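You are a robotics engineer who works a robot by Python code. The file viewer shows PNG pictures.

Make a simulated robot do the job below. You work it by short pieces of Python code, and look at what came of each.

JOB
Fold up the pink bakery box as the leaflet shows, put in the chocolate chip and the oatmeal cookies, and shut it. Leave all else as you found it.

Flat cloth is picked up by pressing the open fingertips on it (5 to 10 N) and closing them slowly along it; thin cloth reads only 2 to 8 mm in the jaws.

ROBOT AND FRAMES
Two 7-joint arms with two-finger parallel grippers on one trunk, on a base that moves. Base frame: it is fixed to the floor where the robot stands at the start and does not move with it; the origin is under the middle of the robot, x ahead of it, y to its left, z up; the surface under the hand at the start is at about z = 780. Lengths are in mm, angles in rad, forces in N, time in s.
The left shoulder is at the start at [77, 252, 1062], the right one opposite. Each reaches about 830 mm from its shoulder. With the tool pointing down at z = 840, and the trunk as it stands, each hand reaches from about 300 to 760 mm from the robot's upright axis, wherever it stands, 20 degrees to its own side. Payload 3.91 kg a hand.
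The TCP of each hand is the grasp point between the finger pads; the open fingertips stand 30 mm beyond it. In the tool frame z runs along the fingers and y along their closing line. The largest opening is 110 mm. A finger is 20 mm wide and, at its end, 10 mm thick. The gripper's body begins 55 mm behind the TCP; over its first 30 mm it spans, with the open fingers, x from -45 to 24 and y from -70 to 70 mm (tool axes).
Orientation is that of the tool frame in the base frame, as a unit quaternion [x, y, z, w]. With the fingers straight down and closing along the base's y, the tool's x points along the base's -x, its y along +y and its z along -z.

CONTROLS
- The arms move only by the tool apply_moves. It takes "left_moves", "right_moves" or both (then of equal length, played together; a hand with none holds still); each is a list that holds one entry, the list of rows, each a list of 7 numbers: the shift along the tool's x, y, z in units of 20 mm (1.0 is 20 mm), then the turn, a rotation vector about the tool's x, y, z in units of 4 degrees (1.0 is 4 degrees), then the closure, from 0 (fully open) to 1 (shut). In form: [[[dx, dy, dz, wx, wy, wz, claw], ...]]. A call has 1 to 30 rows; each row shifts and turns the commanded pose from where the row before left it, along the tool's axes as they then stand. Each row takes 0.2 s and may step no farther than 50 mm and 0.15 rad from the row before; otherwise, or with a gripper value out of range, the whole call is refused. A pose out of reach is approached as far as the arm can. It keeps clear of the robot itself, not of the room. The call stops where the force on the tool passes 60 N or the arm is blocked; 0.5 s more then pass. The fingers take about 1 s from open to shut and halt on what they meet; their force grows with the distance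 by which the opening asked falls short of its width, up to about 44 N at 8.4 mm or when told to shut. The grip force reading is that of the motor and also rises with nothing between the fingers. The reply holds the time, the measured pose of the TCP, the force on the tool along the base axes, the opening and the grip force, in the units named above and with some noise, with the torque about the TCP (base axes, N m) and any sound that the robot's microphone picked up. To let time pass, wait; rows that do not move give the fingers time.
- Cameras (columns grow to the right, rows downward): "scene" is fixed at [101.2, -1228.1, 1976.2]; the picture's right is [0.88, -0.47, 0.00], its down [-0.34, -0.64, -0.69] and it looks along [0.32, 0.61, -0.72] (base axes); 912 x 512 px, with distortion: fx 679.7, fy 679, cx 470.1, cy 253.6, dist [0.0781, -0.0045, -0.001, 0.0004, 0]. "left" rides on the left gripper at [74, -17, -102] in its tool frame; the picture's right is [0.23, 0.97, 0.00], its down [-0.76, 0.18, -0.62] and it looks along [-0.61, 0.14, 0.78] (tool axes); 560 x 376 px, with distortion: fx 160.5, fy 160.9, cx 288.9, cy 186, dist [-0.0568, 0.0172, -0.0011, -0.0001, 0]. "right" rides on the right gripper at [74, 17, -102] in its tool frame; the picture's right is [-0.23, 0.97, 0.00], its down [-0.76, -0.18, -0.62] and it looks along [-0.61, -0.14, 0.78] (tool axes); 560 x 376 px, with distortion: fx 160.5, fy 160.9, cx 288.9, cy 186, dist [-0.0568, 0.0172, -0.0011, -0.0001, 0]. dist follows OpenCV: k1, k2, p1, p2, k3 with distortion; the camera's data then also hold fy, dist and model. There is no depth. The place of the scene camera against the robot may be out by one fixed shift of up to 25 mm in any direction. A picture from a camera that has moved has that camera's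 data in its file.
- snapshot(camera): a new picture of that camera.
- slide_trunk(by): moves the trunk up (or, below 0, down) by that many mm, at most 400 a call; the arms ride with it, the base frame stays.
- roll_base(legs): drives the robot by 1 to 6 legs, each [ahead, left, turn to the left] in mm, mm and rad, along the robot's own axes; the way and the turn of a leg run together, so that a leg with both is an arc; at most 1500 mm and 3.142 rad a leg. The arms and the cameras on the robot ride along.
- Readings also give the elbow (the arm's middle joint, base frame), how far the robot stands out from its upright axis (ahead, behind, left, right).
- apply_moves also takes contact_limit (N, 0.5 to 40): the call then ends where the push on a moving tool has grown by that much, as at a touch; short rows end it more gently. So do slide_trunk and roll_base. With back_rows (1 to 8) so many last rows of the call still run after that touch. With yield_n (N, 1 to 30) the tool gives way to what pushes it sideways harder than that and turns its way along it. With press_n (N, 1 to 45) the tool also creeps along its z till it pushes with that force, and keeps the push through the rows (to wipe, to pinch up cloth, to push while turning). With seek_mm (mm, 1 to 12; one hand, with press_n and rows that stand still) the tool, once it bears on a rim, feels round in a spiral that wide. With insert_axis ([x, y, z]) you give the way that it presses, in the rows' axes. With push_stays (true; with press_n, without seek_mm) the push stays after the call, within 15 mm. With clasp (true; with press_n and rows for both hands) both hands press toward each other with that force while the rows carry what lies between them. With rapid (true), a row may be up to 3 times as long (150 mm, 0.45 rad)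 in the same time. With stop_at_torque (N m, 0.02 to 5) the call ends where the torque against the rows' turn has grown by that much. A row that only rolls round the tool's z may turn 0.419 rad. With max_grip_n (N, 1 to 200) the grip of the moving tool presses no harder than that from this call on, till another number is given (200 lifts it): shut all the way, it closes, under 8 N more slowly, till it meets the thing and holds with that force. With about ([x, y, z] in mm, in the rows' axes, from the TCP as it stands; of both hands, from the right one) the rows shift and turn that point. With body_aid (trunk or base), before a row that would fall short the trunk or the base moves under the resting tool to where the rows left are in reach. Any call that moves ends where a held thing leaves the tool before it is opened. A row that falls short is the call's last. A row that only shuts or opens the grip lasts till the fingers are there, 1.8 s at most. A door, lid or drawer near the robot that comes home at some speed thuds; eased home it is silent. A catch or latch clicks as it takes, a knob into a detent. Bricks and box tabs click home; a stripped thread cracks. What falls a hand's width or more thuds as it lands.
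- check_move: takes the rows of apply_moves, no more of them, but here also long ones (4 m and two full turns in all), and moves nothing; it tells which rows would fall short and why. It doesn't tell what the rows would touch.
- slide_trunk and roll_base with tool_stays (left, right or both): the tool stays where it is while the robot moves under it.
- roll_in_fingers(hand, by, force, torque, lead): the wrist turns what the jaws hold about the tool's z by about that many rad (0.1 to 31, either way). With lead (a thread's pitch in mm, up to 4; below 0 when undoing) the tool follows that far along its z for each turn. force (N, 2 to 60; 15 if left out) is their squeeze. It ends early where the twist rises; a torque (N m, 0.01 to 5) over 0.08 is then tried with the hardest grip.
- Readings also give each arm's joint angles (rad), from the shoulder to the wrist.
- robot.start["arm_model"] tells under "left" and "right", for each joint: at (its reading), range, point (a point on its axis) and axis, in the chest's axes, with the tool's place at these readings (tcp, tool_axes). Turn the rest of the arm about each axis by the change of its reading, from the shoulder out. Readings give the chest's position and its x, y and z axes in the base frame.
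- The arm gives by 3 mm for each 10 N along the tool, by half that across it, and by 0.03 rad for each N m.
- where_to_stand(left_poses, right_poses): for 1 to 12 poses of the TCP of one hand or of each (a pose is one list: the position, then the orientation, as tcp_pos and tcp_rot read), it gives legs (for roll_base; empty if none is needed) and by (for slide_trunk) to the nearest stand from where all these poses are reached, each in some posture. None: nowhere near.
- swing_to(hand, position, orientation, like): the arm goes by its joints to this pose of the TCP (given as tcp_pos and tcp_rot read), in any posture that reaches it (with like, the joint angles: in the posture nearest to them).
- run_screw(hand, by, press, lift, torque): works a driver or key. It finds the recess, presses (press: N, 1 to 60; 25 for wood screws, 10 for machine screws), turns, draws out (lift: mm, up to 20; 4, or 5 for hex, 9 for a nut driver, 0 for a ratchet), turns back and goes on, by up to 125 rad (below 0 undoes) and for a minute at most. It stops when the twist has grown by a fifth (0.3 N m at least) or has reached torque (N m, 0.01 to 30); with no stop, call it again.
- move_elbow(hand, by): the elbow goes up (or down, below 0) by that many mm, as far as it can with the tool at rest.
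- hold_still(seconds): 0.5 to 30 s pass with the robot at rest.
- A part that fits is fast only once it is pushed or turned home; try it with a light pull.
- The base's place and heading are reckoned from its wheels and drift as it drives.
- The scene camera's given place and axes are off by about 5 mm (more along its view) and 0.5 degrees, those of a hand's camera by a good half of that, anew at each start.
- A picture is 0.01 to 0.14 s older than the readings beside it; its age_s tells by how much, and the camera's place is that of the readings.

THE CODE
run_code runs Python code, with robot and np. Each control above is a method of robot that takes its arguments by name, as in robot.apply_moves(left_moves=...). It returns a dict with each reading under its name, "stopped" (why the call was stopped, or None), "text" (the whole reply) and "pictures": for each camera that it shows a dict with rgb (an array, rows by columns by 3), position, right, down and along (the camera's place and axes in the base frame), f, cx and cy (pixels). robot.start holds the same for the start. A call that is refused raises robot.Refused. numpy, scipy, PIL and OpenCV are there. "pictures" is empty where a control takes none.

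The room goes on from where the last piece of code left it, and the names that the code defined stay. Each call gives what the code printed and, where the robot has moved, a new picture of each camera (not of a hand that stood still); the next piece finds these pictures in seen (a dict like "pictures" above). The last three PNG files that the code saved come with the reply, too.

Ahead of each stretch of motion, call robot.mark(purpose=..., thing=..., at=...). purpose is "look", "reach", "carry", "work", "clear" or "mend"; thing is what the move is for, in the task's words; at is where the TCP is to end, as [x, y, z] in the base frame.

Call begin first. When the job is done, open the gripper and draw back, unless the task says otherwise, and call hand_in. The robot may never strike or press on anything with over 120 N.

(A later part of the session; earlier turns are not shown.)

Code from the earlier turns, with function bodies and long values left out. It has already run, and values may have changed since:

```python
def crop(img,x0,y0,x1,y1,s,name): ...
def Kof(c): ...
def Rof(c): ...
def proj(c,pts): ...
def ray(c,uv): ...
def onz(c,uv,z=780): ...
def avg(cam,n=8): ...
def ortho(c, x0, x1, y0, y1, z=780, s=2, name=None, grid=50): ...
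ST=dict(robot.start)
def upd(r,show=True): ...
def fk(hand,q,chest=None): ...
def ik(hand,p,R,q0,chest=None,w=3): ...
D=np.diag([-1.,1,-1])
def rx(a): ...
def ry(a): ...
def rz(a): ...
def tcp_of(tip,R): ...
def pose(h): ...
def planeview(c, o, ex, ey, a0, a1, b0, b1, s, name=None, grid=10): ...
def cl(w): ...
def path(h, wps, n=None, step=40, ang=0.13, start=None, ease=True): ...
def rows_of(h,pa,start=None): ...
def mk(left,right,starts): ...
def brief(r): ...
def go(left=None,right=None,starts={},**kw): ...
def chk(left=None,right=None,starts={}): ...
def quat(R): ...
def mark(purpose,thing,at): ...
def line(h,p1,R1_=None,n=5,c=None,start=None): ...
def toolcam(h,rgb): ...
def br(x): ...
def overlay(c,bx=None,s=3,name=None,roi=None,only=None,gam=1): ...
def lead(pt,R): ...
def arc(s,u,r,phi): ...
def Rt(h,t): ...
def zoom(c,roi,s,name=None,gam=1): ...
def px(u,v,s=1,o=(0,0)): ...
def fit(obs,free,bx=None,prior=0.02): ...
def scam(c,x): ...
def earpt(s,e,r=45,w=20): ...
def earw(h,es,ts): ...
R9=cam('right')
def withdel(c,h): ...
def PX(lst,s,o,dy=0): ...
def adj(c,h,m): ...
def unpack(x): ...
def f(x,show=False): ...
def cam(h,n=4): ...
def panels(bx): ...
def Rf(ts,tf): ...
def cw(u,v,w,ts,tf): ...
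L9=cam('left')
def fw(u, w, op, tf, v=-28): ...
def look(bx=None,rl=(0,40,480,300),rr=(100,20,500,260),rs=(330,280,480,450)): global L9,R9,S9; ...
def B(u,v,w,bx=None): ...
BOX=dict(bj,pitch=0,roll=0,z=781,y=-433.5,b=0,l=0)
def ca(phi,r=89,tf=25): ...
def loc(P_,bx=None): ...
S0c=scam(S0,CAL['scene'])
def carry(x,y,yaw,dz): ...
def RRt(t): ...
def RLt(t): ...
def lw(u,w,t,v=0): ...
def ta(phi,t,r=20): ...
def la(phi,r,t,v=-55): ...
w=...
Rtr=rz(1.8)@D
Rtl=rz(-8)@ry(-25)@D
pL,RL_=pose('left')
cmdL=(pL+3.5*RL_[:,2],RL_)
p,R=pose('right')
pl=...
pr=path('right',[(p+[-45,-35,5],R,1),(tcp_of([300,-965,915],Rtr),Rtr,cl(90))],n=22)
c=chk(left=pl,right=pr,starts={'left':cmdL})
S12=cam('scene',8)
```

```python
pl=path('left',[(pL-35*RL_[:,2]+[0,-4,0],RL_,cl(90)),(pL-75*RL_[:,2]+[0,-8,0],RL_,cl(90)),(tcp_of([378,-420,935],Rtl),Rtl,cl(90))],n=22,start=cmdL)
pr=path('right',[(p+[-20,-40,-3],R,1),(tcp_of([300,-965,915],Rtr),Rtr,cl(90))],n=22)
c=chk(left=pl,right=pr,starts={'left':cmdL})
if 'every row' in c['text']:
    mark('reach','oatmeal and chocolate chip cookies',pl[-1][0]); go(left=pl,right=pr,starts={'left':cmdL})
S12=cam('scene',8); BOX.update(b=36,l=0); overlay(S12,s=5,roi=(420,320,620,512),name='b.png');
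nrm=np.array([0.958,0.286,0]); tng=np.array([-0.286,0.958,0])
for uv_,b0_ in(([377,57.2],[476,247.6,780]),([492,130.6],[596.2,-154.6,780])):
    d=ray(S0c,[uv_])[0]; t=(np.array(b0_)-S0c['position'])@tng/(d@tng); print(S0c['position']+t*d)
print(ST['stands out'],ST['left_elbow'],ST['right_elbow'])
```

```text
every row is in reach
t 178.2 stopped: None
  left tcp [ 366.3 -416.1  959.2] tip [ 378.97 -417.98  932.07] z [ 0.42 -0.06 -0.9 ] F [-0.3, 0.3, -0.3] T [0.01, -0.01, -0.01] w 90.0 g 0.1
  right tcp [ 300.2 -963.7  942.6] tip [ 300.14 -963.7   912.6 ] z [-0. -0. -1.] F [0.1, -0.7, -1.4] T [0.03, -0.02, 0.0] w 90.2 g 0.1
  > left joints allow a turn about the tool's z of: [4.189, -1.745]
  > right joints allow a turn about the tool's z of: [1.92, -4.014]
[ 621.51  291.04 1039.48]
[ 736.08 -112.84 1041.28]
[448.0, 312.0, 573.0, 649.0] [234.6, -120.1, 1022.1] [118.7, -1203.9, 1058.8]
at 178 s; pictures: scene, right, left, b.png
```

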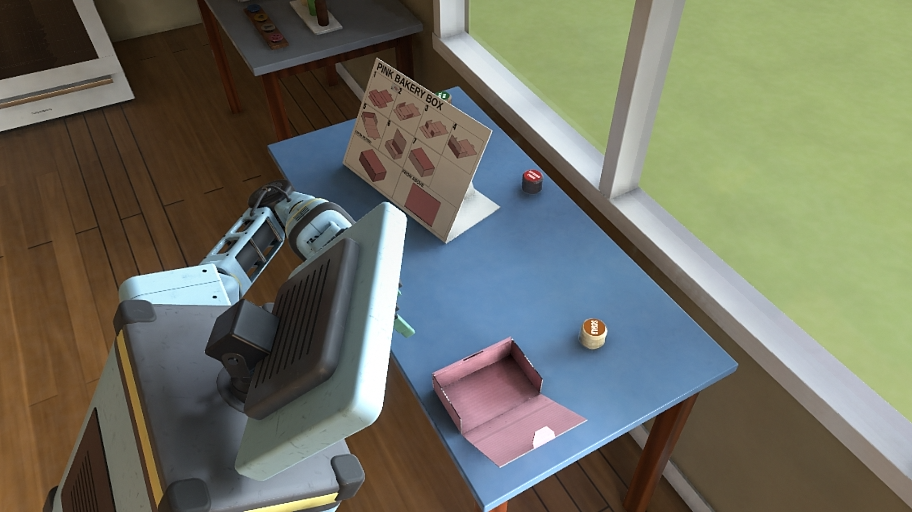

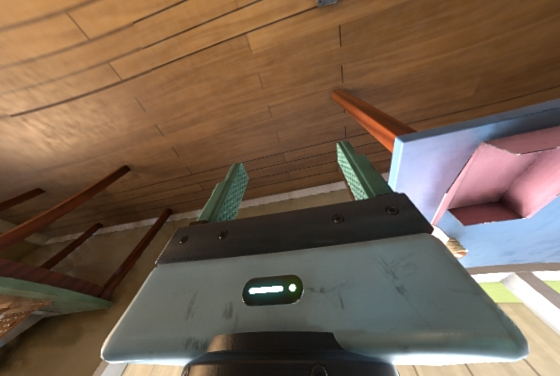

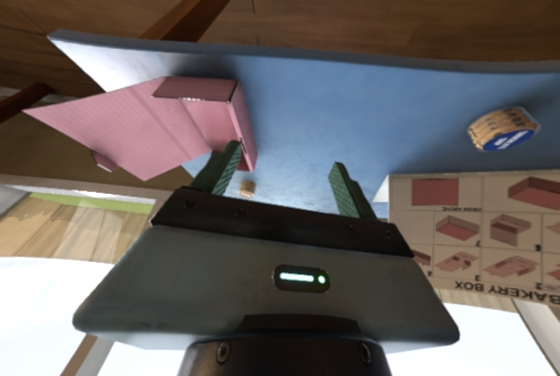

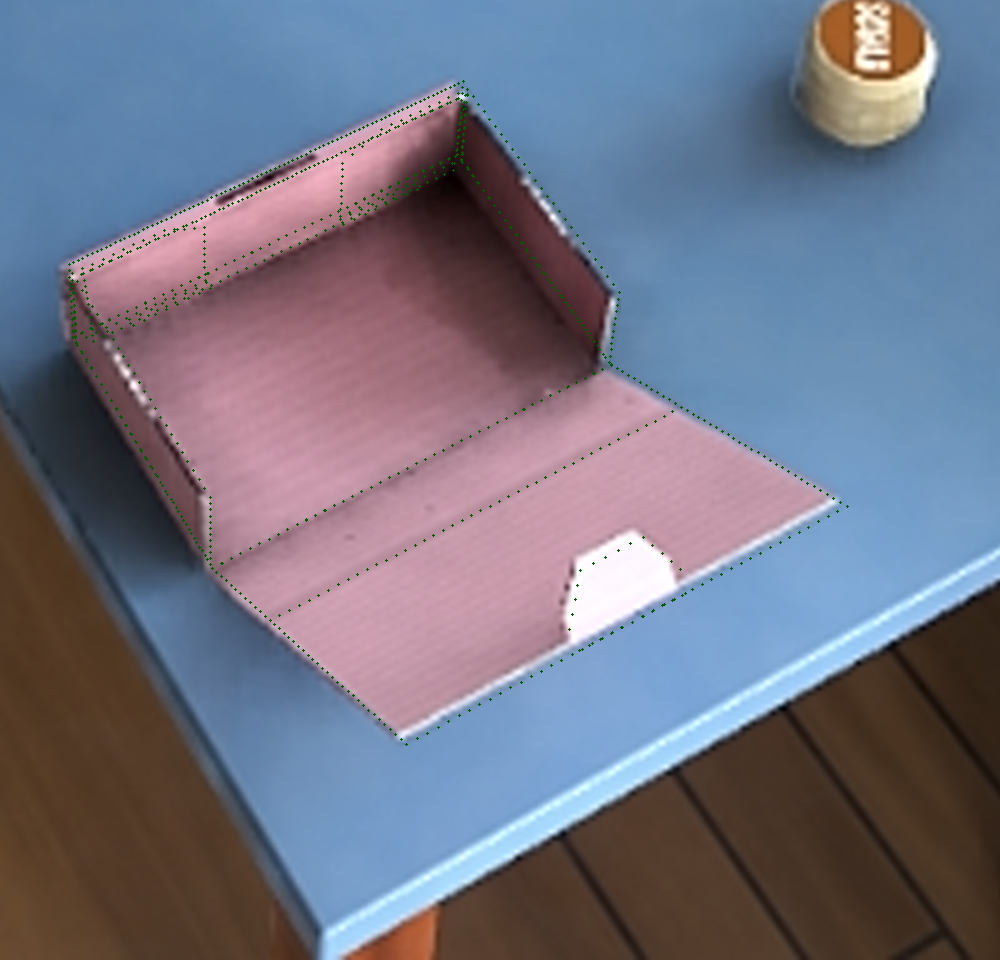

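```python
other=onz(S0c,[[253,73]],780)[0]; print(other)
if other[1]>900:
    mark('reach','oatmeal and chocolate chip cookies',[497,471,959])
    r=robot.roll_base(legs=[[158,880,0]]); upd(r,False); brief(r); print(ST['robot x, y, heading'])
    L13=cam('left',6); R13=cam('right',6)
    ortho(L13,700,950,230,480,z=820,s=4,name='a.png',grid=25); ortho(R13,330,500,-170,0,z=820,s=5,name='c.png',grid=10)
```

```text
[379.9  790.34 780.  ]
at 178 s; pictures: none, as the robot has not moved
```

```python
mark('reach','oatmeal and chocolate chip cookies',[495,455,959])
r=robot.roll_base(legs=[[155,865,0]]); upd(r,False); brief(r); print(ST['robot x, y, heading'])
L13=cam('left',6); R13=cam('right',6)
ortho(L13,700,950,230,480,z=820,s=4,name='a.png',grid=25); ortho(R13,330,500,-170,0,z=820,s=5,name='c.png',grid=10);
```

```text
t 186.0 stopped: None
  left tcp [486.  441.4 959.6] tip [498.64 439.77 932.44] z [ 0.42 -0.05 -0.91] F [0.7, -0.1, -0.3] T [-0.04, 0.01, -0.03] w 90.0 g 0.0
  right tcp [ 430.2 -106.8  942.5] tip [ 430.2 -106.8  912.5] z [ 0.  0. -1.] F [-1.2, 0.1, -0.2] T [0.0, 0.01, 0.02] w 90.2 g 0.0
[77.1, 221.4, 0.057]
at 186 s; pictures: scene, right, left, a.png, c.png
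```

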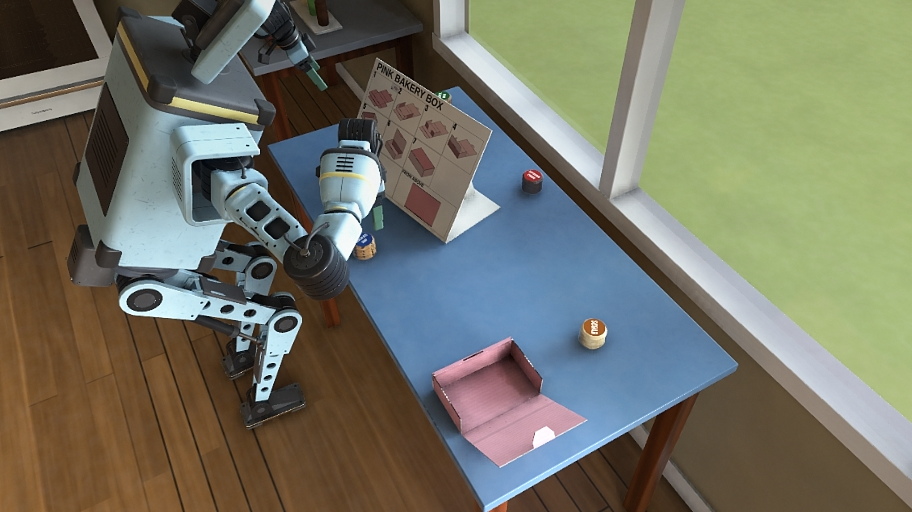

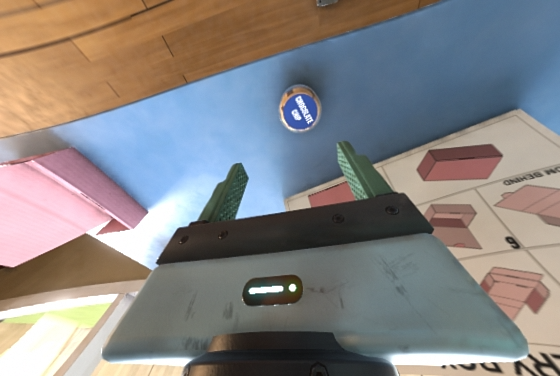

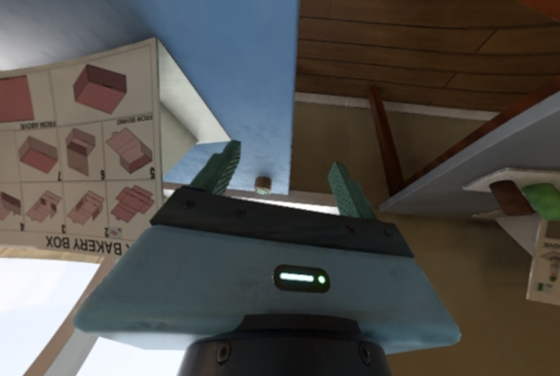

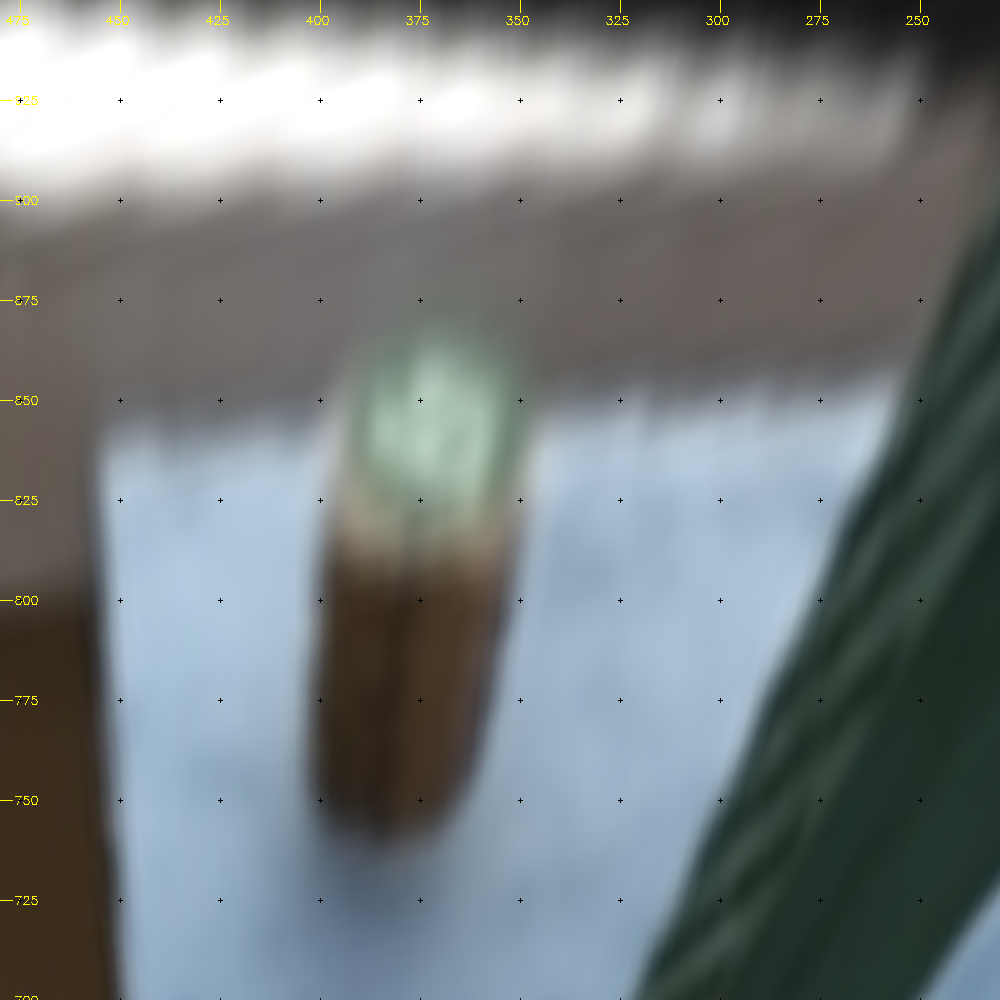

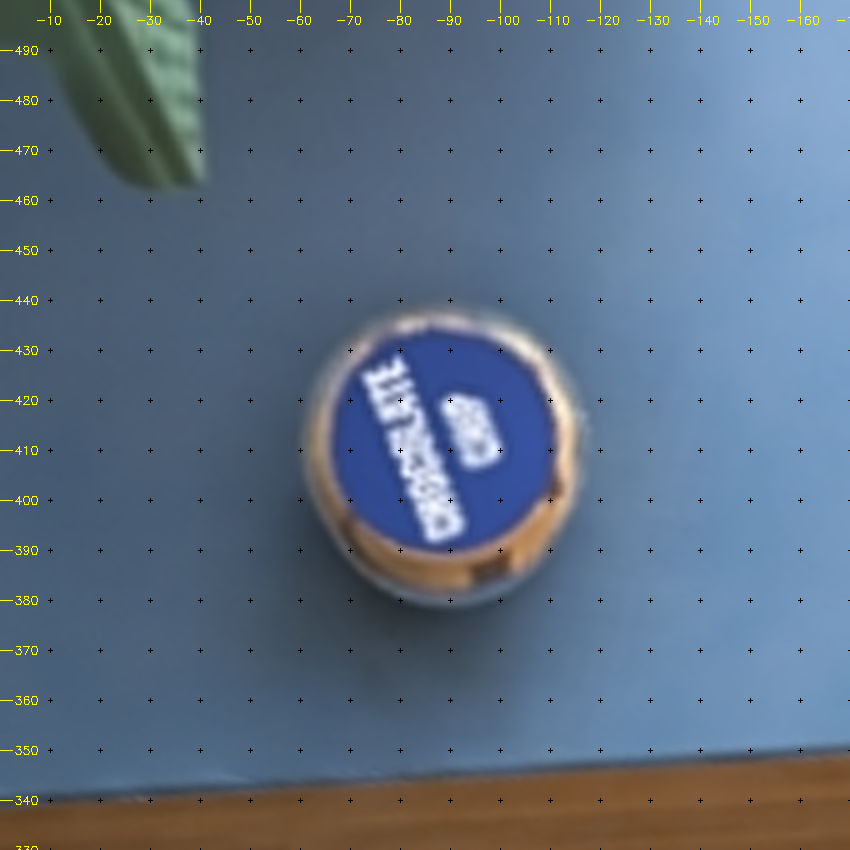

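```python
Rg=rz(-8)@ry(-28)@D
pl=path('left',[(tcp_of([700,405,915],Rg),Rg,cl(90)),(tcp_of([830,373,850],Rg),Rg,cl(90))],n=12)
pr=path('right',[(tcp_of([413,-89.5,850],Rtr),Rtr,cl(80)),(tcp_of([412,-89,788],Rtr),Rtr,cl(80))],n=12)
c=chk(left=pl,right=pr)
if 'every row' in c['text']:
    mark('reach','chocolate chip cookies',pr[-1][0]); go(left=pl,right=pr)
    L13=cam('left',6); R13=cam('right',6)
    ortho(L13,760,920,290,450,z=821,s=5,name='a.png',grid=10); ortho(R13,330,500,-170,0,z=821,s=5,name='c.png',grid=10);
```

```text
right hand would fall short: row 6 (row 6: joint 4 at its end (1 is at the shoulder); short by 7.0 mm and 0.0 rad; another posture of the arm reaches the last pose; with body_aid the robot looks for a place from which the rows are in reach)
at 186 s; pictures: scene
```

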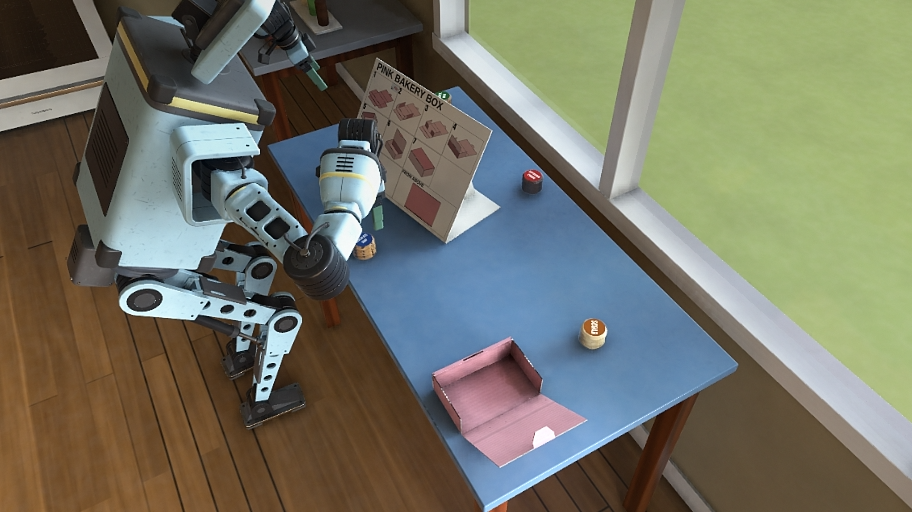

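```python
Rc_=rz(1.8)@ry(6)@D
pr=path('right',[(tcp_of([416,-90,850],Rc_),Rc_,cl(80)),(tcp_of([410.5,-89,788],Rc_),Rc_,cl(80))],n=12)
c=chk(left=pl,right=pr)
if 'every row' in c['text']:
    mark('reach','chocolate chip cookies',pr[-1][0]); go(left=pl,right=pr)
    L13=cam('left',6); R13=cam('right',6)
    ortho(L13,760,920,290,450,z=821,s=5,name='a.png',grid=10); ortho(R13,330,500,-170,0,z=821,s=5,name='c.png',grid=10);
```

```text
every row is in reach
t 189.0 stopped: None
  left tcp [814.7 374.9 876.9] tip [828.58 372.98 850.37] z [ 0.46 -0.06 -0.88] F [0.3, -0.4, 0.1] T [0.0, -0.02, 0.01] w 90.0 g 0.0
  right tcp [415.4 -89.1 818.3] tip [412.28 -88.96 788.46] z [-0.1   0.   -0.99] F [0.2, 0.6, 0.4] T [-0.01, -0.03, -0.01] w 80.0 g 0.0
  > left joints allow a turn about the tool's z of: [3.491, -3.142]
  > right joints allow a turn about the tool's z of: [1.92, -4.014]
at 189 s; pictures: scene, right, left, a.png, c.png
```

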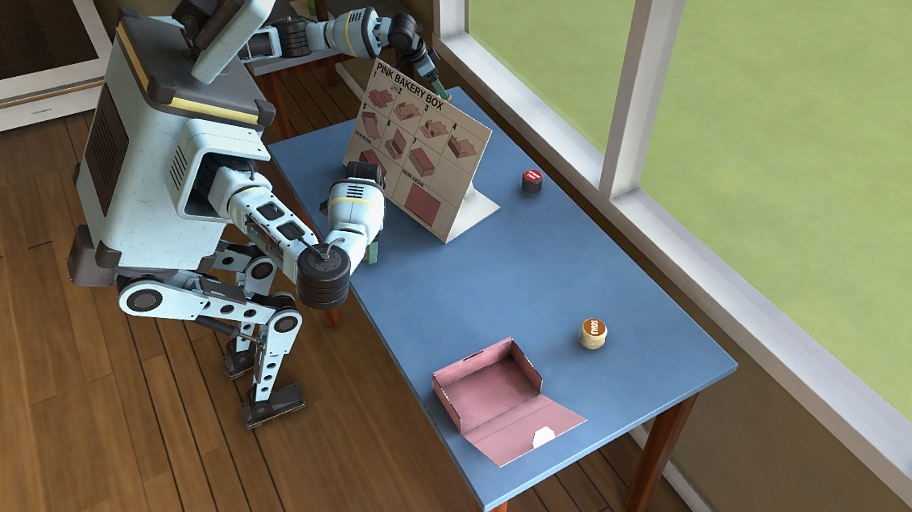

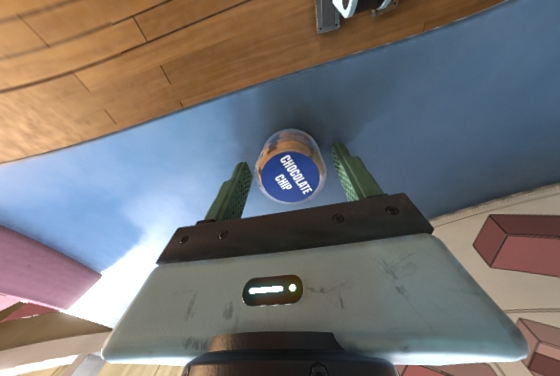

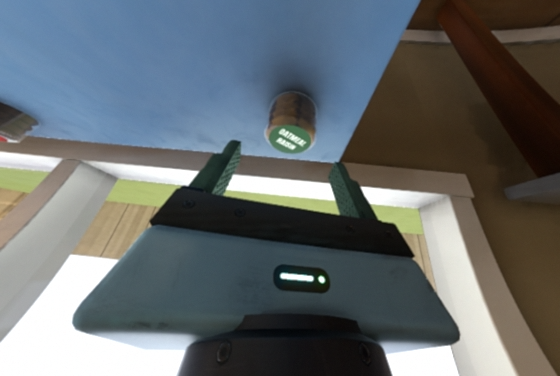

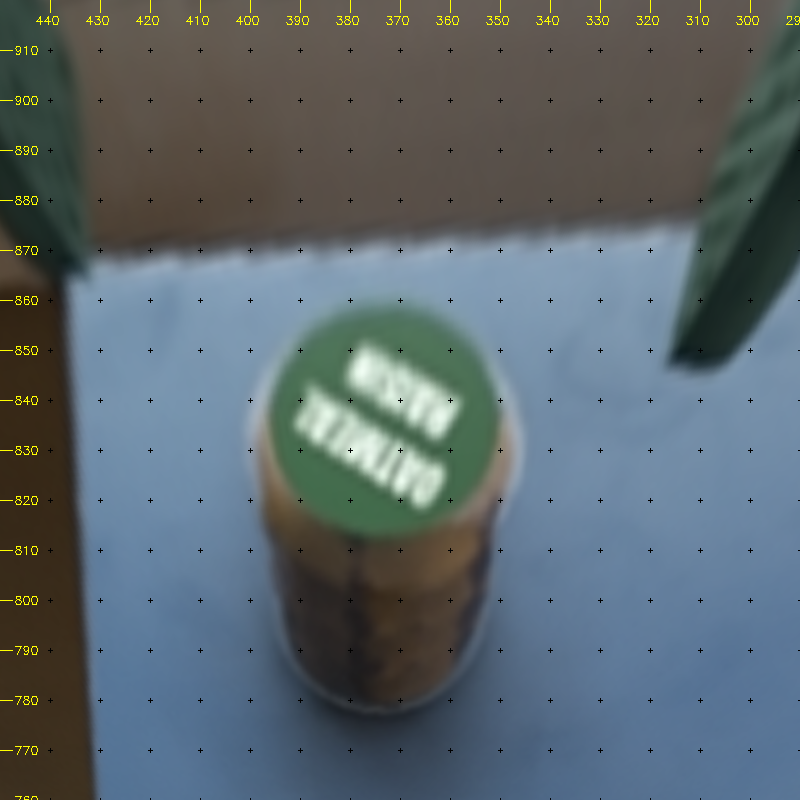

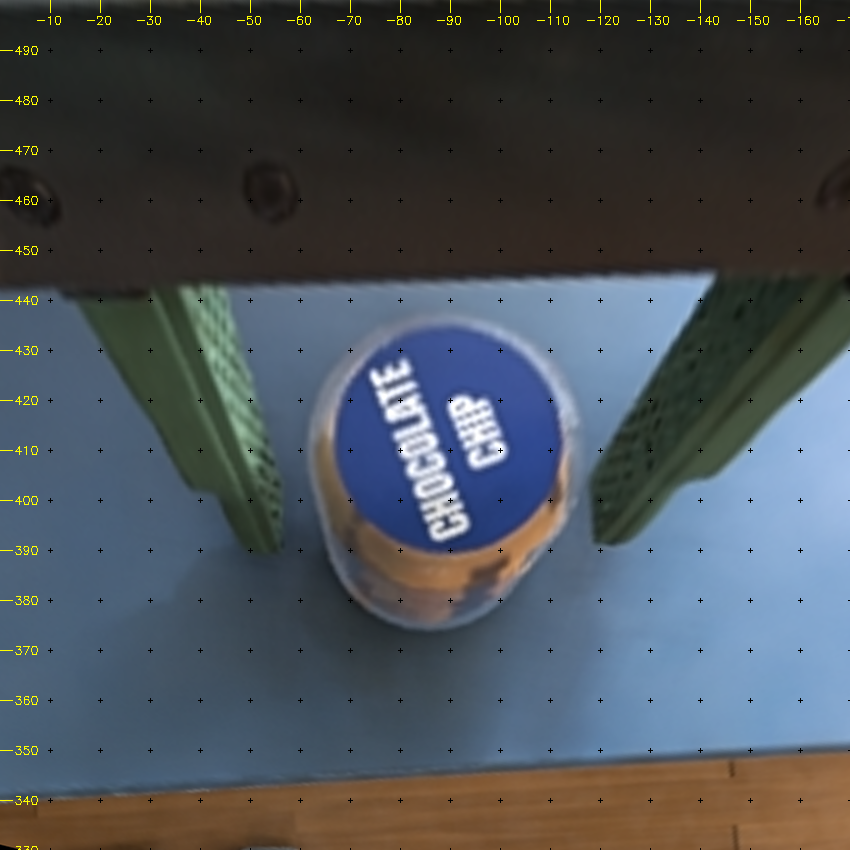

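```python
pl=path('left',[(tcp_of([841.5,372.2,791],Rg),Rg,cl(76))],n=5)
mark('reach','oatmeal cookies',pl[-1][0]); go(left=pl)
pL,RL_=pose('left'); p,R=pose('right')
go(left=[(pL,RL_,1)],right=[(p,R,1)],max_grip_n=10)
pL,RL_=pose('left'); p,R=pose('right')
GL=(RL_.T@(np.array([836,373,780.])-pL),RL_.copy()); GR=(R.T@(np.array([412,-89.3,780.])-p),R.copy())
print(GL[0],GR[0])
pl=path('left',[(pL+[-6,1,40],Rg,1),(tcp_of([760,400,890],Rg),Rg,1),(tcp_of([512,445,925],Rg),Rg,1)],n=14)
pr=path('right',[(p+[2,-2,40],Rc_,1),(tcp_of([412,-110,925],Rc_),Rc_,1)],n=14)
c=chk(left=pl,right=pr)
if 'every row' in c['text'] and 45<ST['left_gripper_width']<58 and 45<ST['right_gripper_width']<58:
    mark('carry','oatmeal and chocolate chip cookies',pl[-1][0]); go(left=pl,right=pr)
```

```text
t 190.7 stopped: None
  left tcp [827.2 373.1 816.9] tip [841.17 371.05 790.43] z [ 0.47 -0.07 -0.88] F [-0.3, -0.6, -0.5] T [-0.03, 0.0, 0.03] w 75.2 g 0.2
  right tcp [415.5 -89.2 818.4] tip [412.38 -89.06 788.56] z [-0.1   0.   -0.99] F [-0.1, -0.5, 0.5] T [0.03, -0.02, -0.02] w 80.0 g 0.0
  > left joints allow a turn about the tool's z of: [3.491, -3.142]
t 192.6 stopped: None
  left tcp [827.1 373.3 816.8] tip [841.07 371.25 790.33] z [ 0.47 -0.07 -0.88] F [-0.3, 0.1, 0.5] T [-0.02, 0.0, 0.02] w 57.5 g 11.8
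  right tcp [415.5 -89.2 818.4] tip [412.44 -89.13 788.56] z [-0.1   0.   -0.99] F [-0.2, 0.1, 3.2] T [-0.01, 0.05, 0.01] w 57.6 g 7.7
  > left_mean force: [0.15, -0.1, -0.01]
  > right_mean force: [-0.08, 0.07, 0.57]
  > left joints allow a turn about the tool's z of: [3.491, -3.142]
  > right joints allow a turn about the tool's z of: [1.92, -4.014]
[ 9.51  1.02 36.63] [-0.42 -0.21 38.56]
every row is in reach
t 196.6 stopped: None
  left tcp [500.9 443.6 950.4] tip [514.84 441.77 923.9 ] z [ 0.46 -0.06 -0.88] F [0.3, 0.1, -1.0] T [0.02, 0.01, -0.02] w 57.5 g 11.5
  right tcp [ 411.8 -110.1  954.5] tip [ 408.56 -110.21  924.68] z [-0.11 -0.   -0.99] F [-1.3, 0.0, -1.4] T [-0.02, 0.0, -0.01] w 57.6 g 7.3
  > left joints allow a turn about the tool's z of: [4.189, -1.92]
  > right joints allow a turn about the tool's z of: [1.92, -4.014]
at 197 s; pictures: scene, right, left
```

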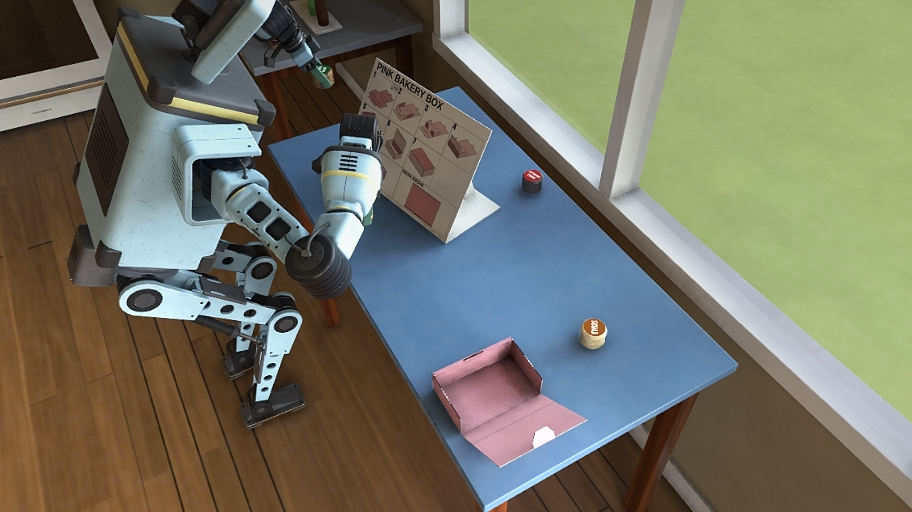

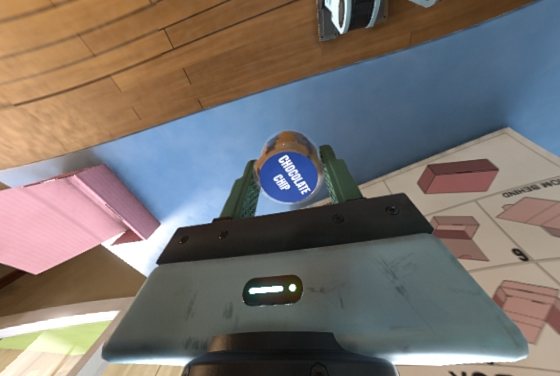

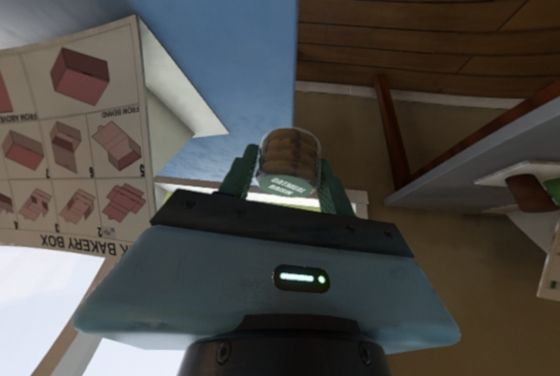

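```python
mark('carry','oatmeal and chocolate chip cookies',[370,-335,950])
r=robot.roll_base(legs=[[-80,-130,0],[-92,-640,-0.012]]); upd(r,False); brief(r); print(ST['robot x, y, heading'])
BOX.update(b=38,l=0,tab=92,x=488.5,y=-504)
look(rl=(0,20,400,220),rr=(200,40,560,260),rs=(420,320,620,512))
```

```text
t 204.2 stopped: None
  left tcp [ 368.5 -337.7  951.7] tip [ 382.48 -339.75  925.23] z [ 0.47 -0.07 -0.88] F [0.2, -0.2, -0.8] T [0.04, 0.02, -0.01] w 57.5 g 11.7
  right tcp [ 271.6 -889.7  953.9] tip [ 268.37 -889.79  924.07] z [-0.11 -0.   -0.99] F [-0.7, -0.5, -1.0] T [0.01, -0.01, 0.03] w 57.6 g 7.0
[-58.5, -555.2, 0.033]
at 204 s; pictures: scene, right, left, b.png, a.png, c.png
```

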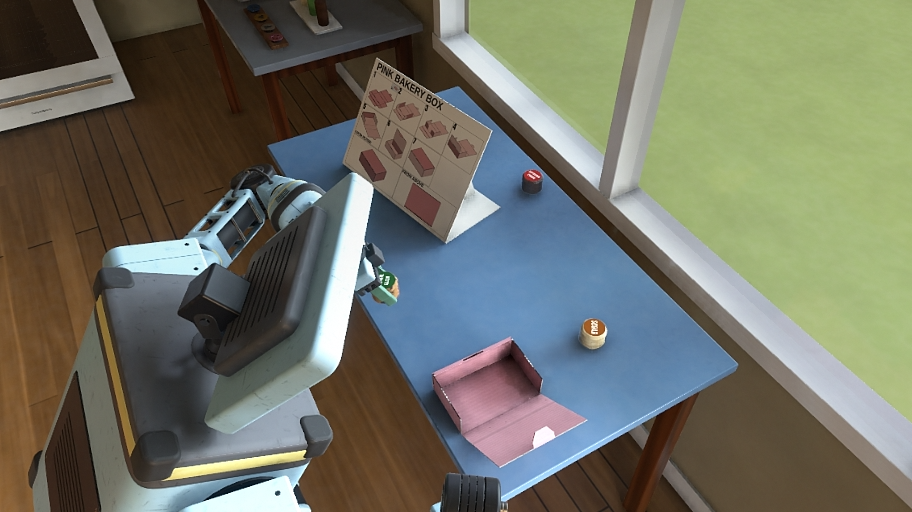

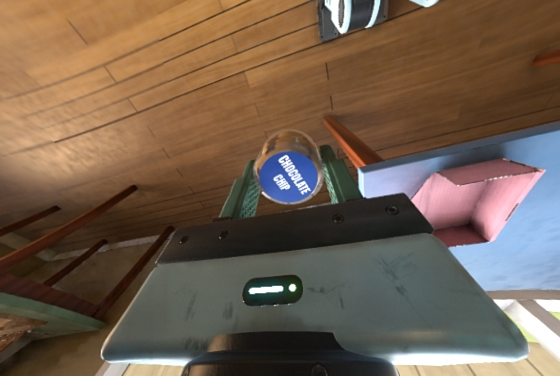

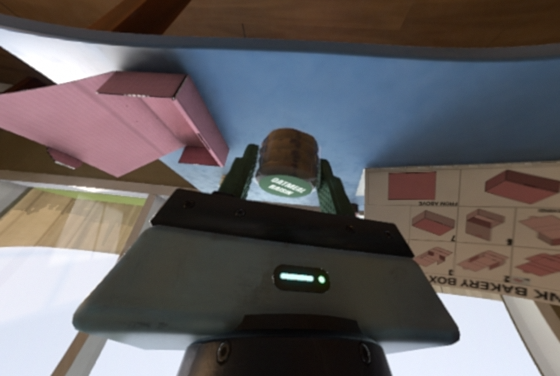

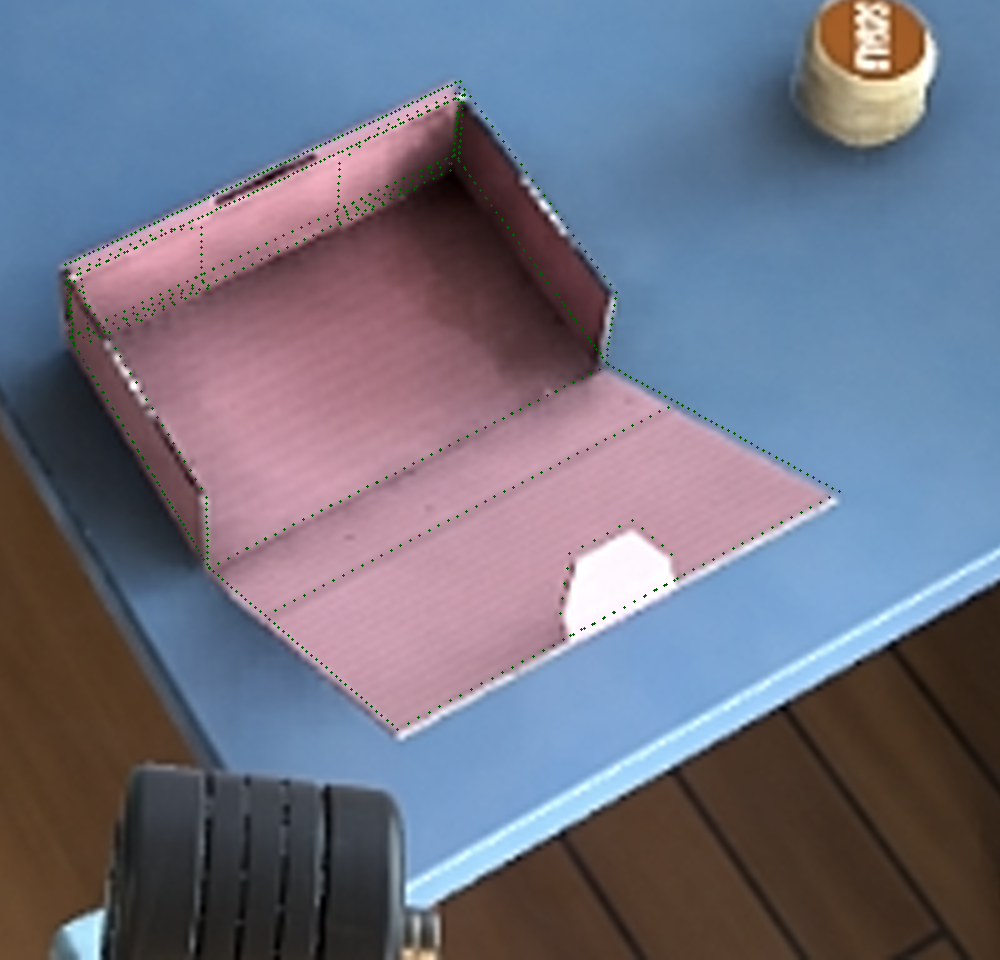

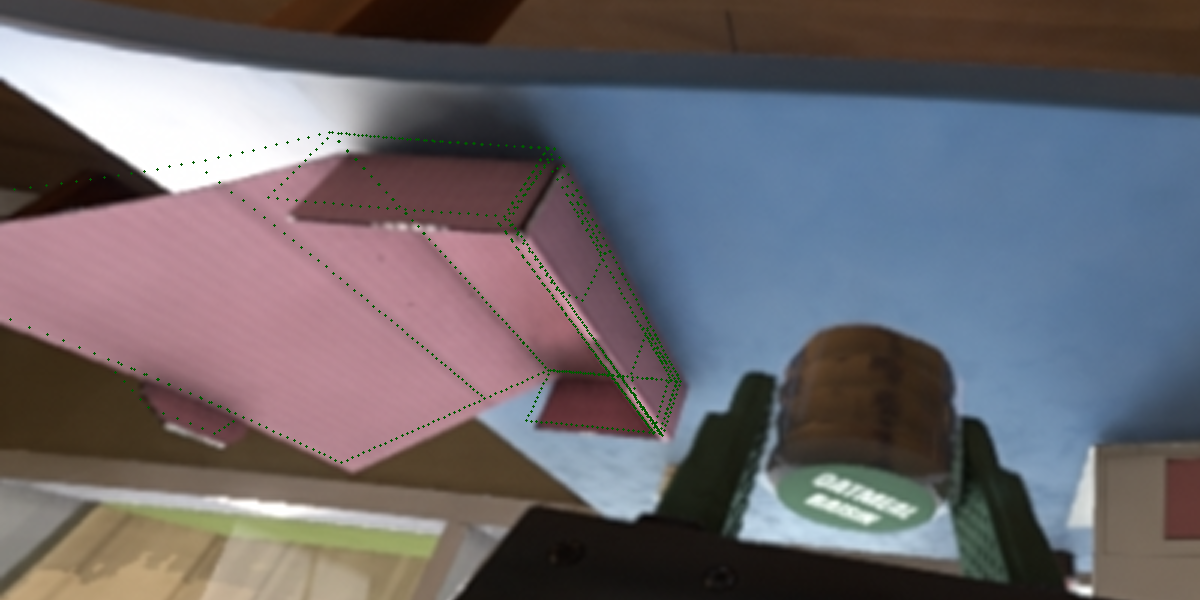

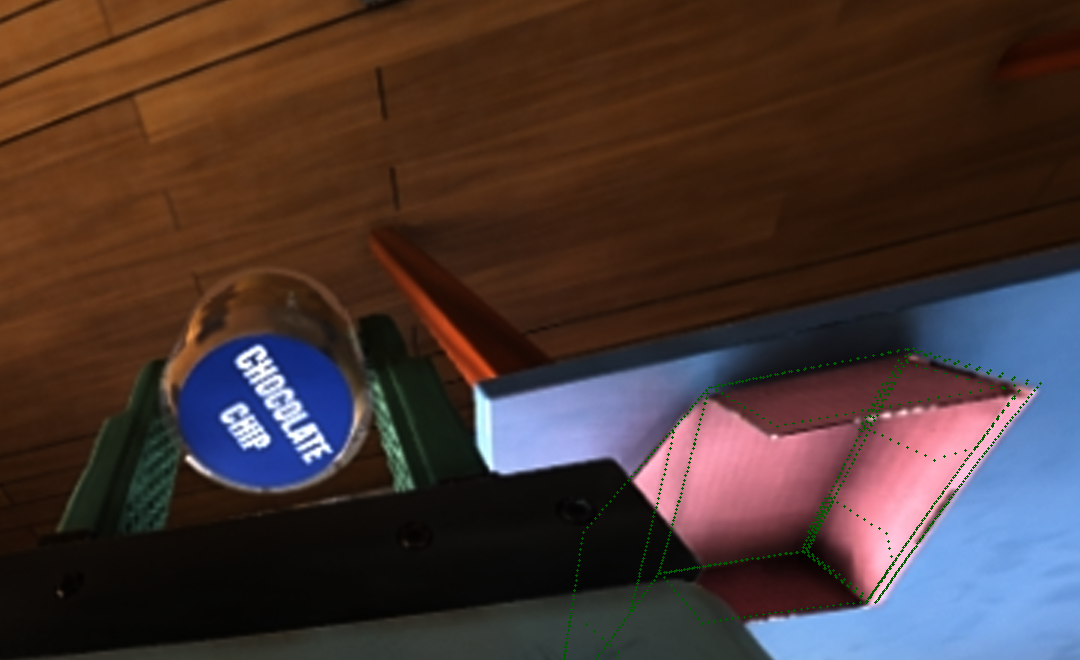

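```python
BOXS=dict(BOX)
ol=(0,20); orr=(200,40)
obs=[(L9,'sider',2,px(289,217,3,ol)),(L9,'sider',3,px(345,153,3,ol)),(L9,'sider',1,px(521,231,3,ol)),(L9,'sidel',2,px(534,429,3,ol)),(L9,'front',1,px(669,437,3,ol)),(L9,'lid',1,px(350,472,3,ol)),(L9,'tab',2,px(222,446,3,ol)),(L9,'tab',3,px(166,426,3,ol)),
(R9,'sider',2,px(772,435,3,orr)),(R9,'sider',3,px(710,393,3,orr)),(R9,'front',2,px(1036,388,3,orr)),(R9,'front',1,px(877,607,3,orr))]
BOX=fit(obs,['x','y','yaw','b','tab'])
_cam2=cam
def cam(h,n=4):
    c=_cam2(h,n)
    if h=='scene':
        Rd=rz(DRIFT[2]); c['position']=Rd@(c['position']-B(0,0,0,BOXS))+[DRIFT[0],DRIFT[1],BOXS['z']]
        for k in('right','down','along'): c[k]=Rd@c[k]
    return c
DRIFT=[BOX['x'],BOX['y'],BOX['yaw']-BOXS['yaw']]
Rpl=rz(BOX['yaw']+90)@ry(-28)@D
def place(G,R,u,v,w): return (B(u,v,w)-R@G[0],R,1)
pl=path('left',[place(GL,Rpl,35,25,95),place(GL,Rpl,63,40,62),place(GL,Rpl,63,42,8)],n=14); c=chk(left=pl)
if 'every row' in c['text']:
    mark('carry','oatmeal cookies',place(GL,Rpl,63,42,1)[0]); go(left=pl)
    go(left=path('left',[place(GL,Rpl,63,42,-3)],n=6,ease=False),contact_limit=2.5)
look(rl=(60,0,500,260),rr=(200,40,560,260),rs=(420,300,620,512))
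```

```text
{'x': 494.9, 'y': -501.9, 'yaw': -87.5, 'b': 39.6, 'tab': 81.8}
res [[0.3, -1.4], [1.7, -1.6], [-1.6, -0.6], [0.1, -1.3], [-0.3, 0.8], [1.3, -0.2], [1.5, 0.7], [-0.9, -0.6], [1.2, 0.2], [0.3, 0.8], [-0.4, 1.9], [-0.7, 0.2]]
every row is in reach
t 207.4 stopped: None
  left tcp [ 532.5 -563.8  822.4] tip [ 546.53 -563.18  795.89] z [ 0.47  0.02 -0.88] F [-0.2, -0.8, -0.4] T [-0.02, 0.01, 0.03] w 57.5 g 12.0
  right tcp [ 271.6 -889.6  953.9] tip [ 268.37 -889.69  924.07] z [-0.11 -0.   -0.99] F [-0.6, -0.3, -1.7] T [-0.02, 0.02, -0.01] w 57.6 g 7.5
  > left joints allow a turn about the tool's z of: [4.538, -2.269]
t 208.8 stopped: None
  left tcp [ 530.4 -565.7  817.9] tip [ 544.47 -564.93  791.42] z [ 0.47  0.03 -0.88] F [0.4, 1.0, 2.1] T [-0.01, -0.09, -0.01] w 57.5 g 12.6
  right tcp [ 271.4 -889.7  954. ] tip [ 268.17 -889.79  924.17] z [-0.11 -0.   -0.99] F [-0.3, -0.8, -1.4] T [0.03, 0.0, 0.02] w 57.6 g 6.6
  > left joints allow a turn about the tool's z of: [4.538, -2.269]
at 209 s; pictures: scene, left, b.png, a.png, c.png
```

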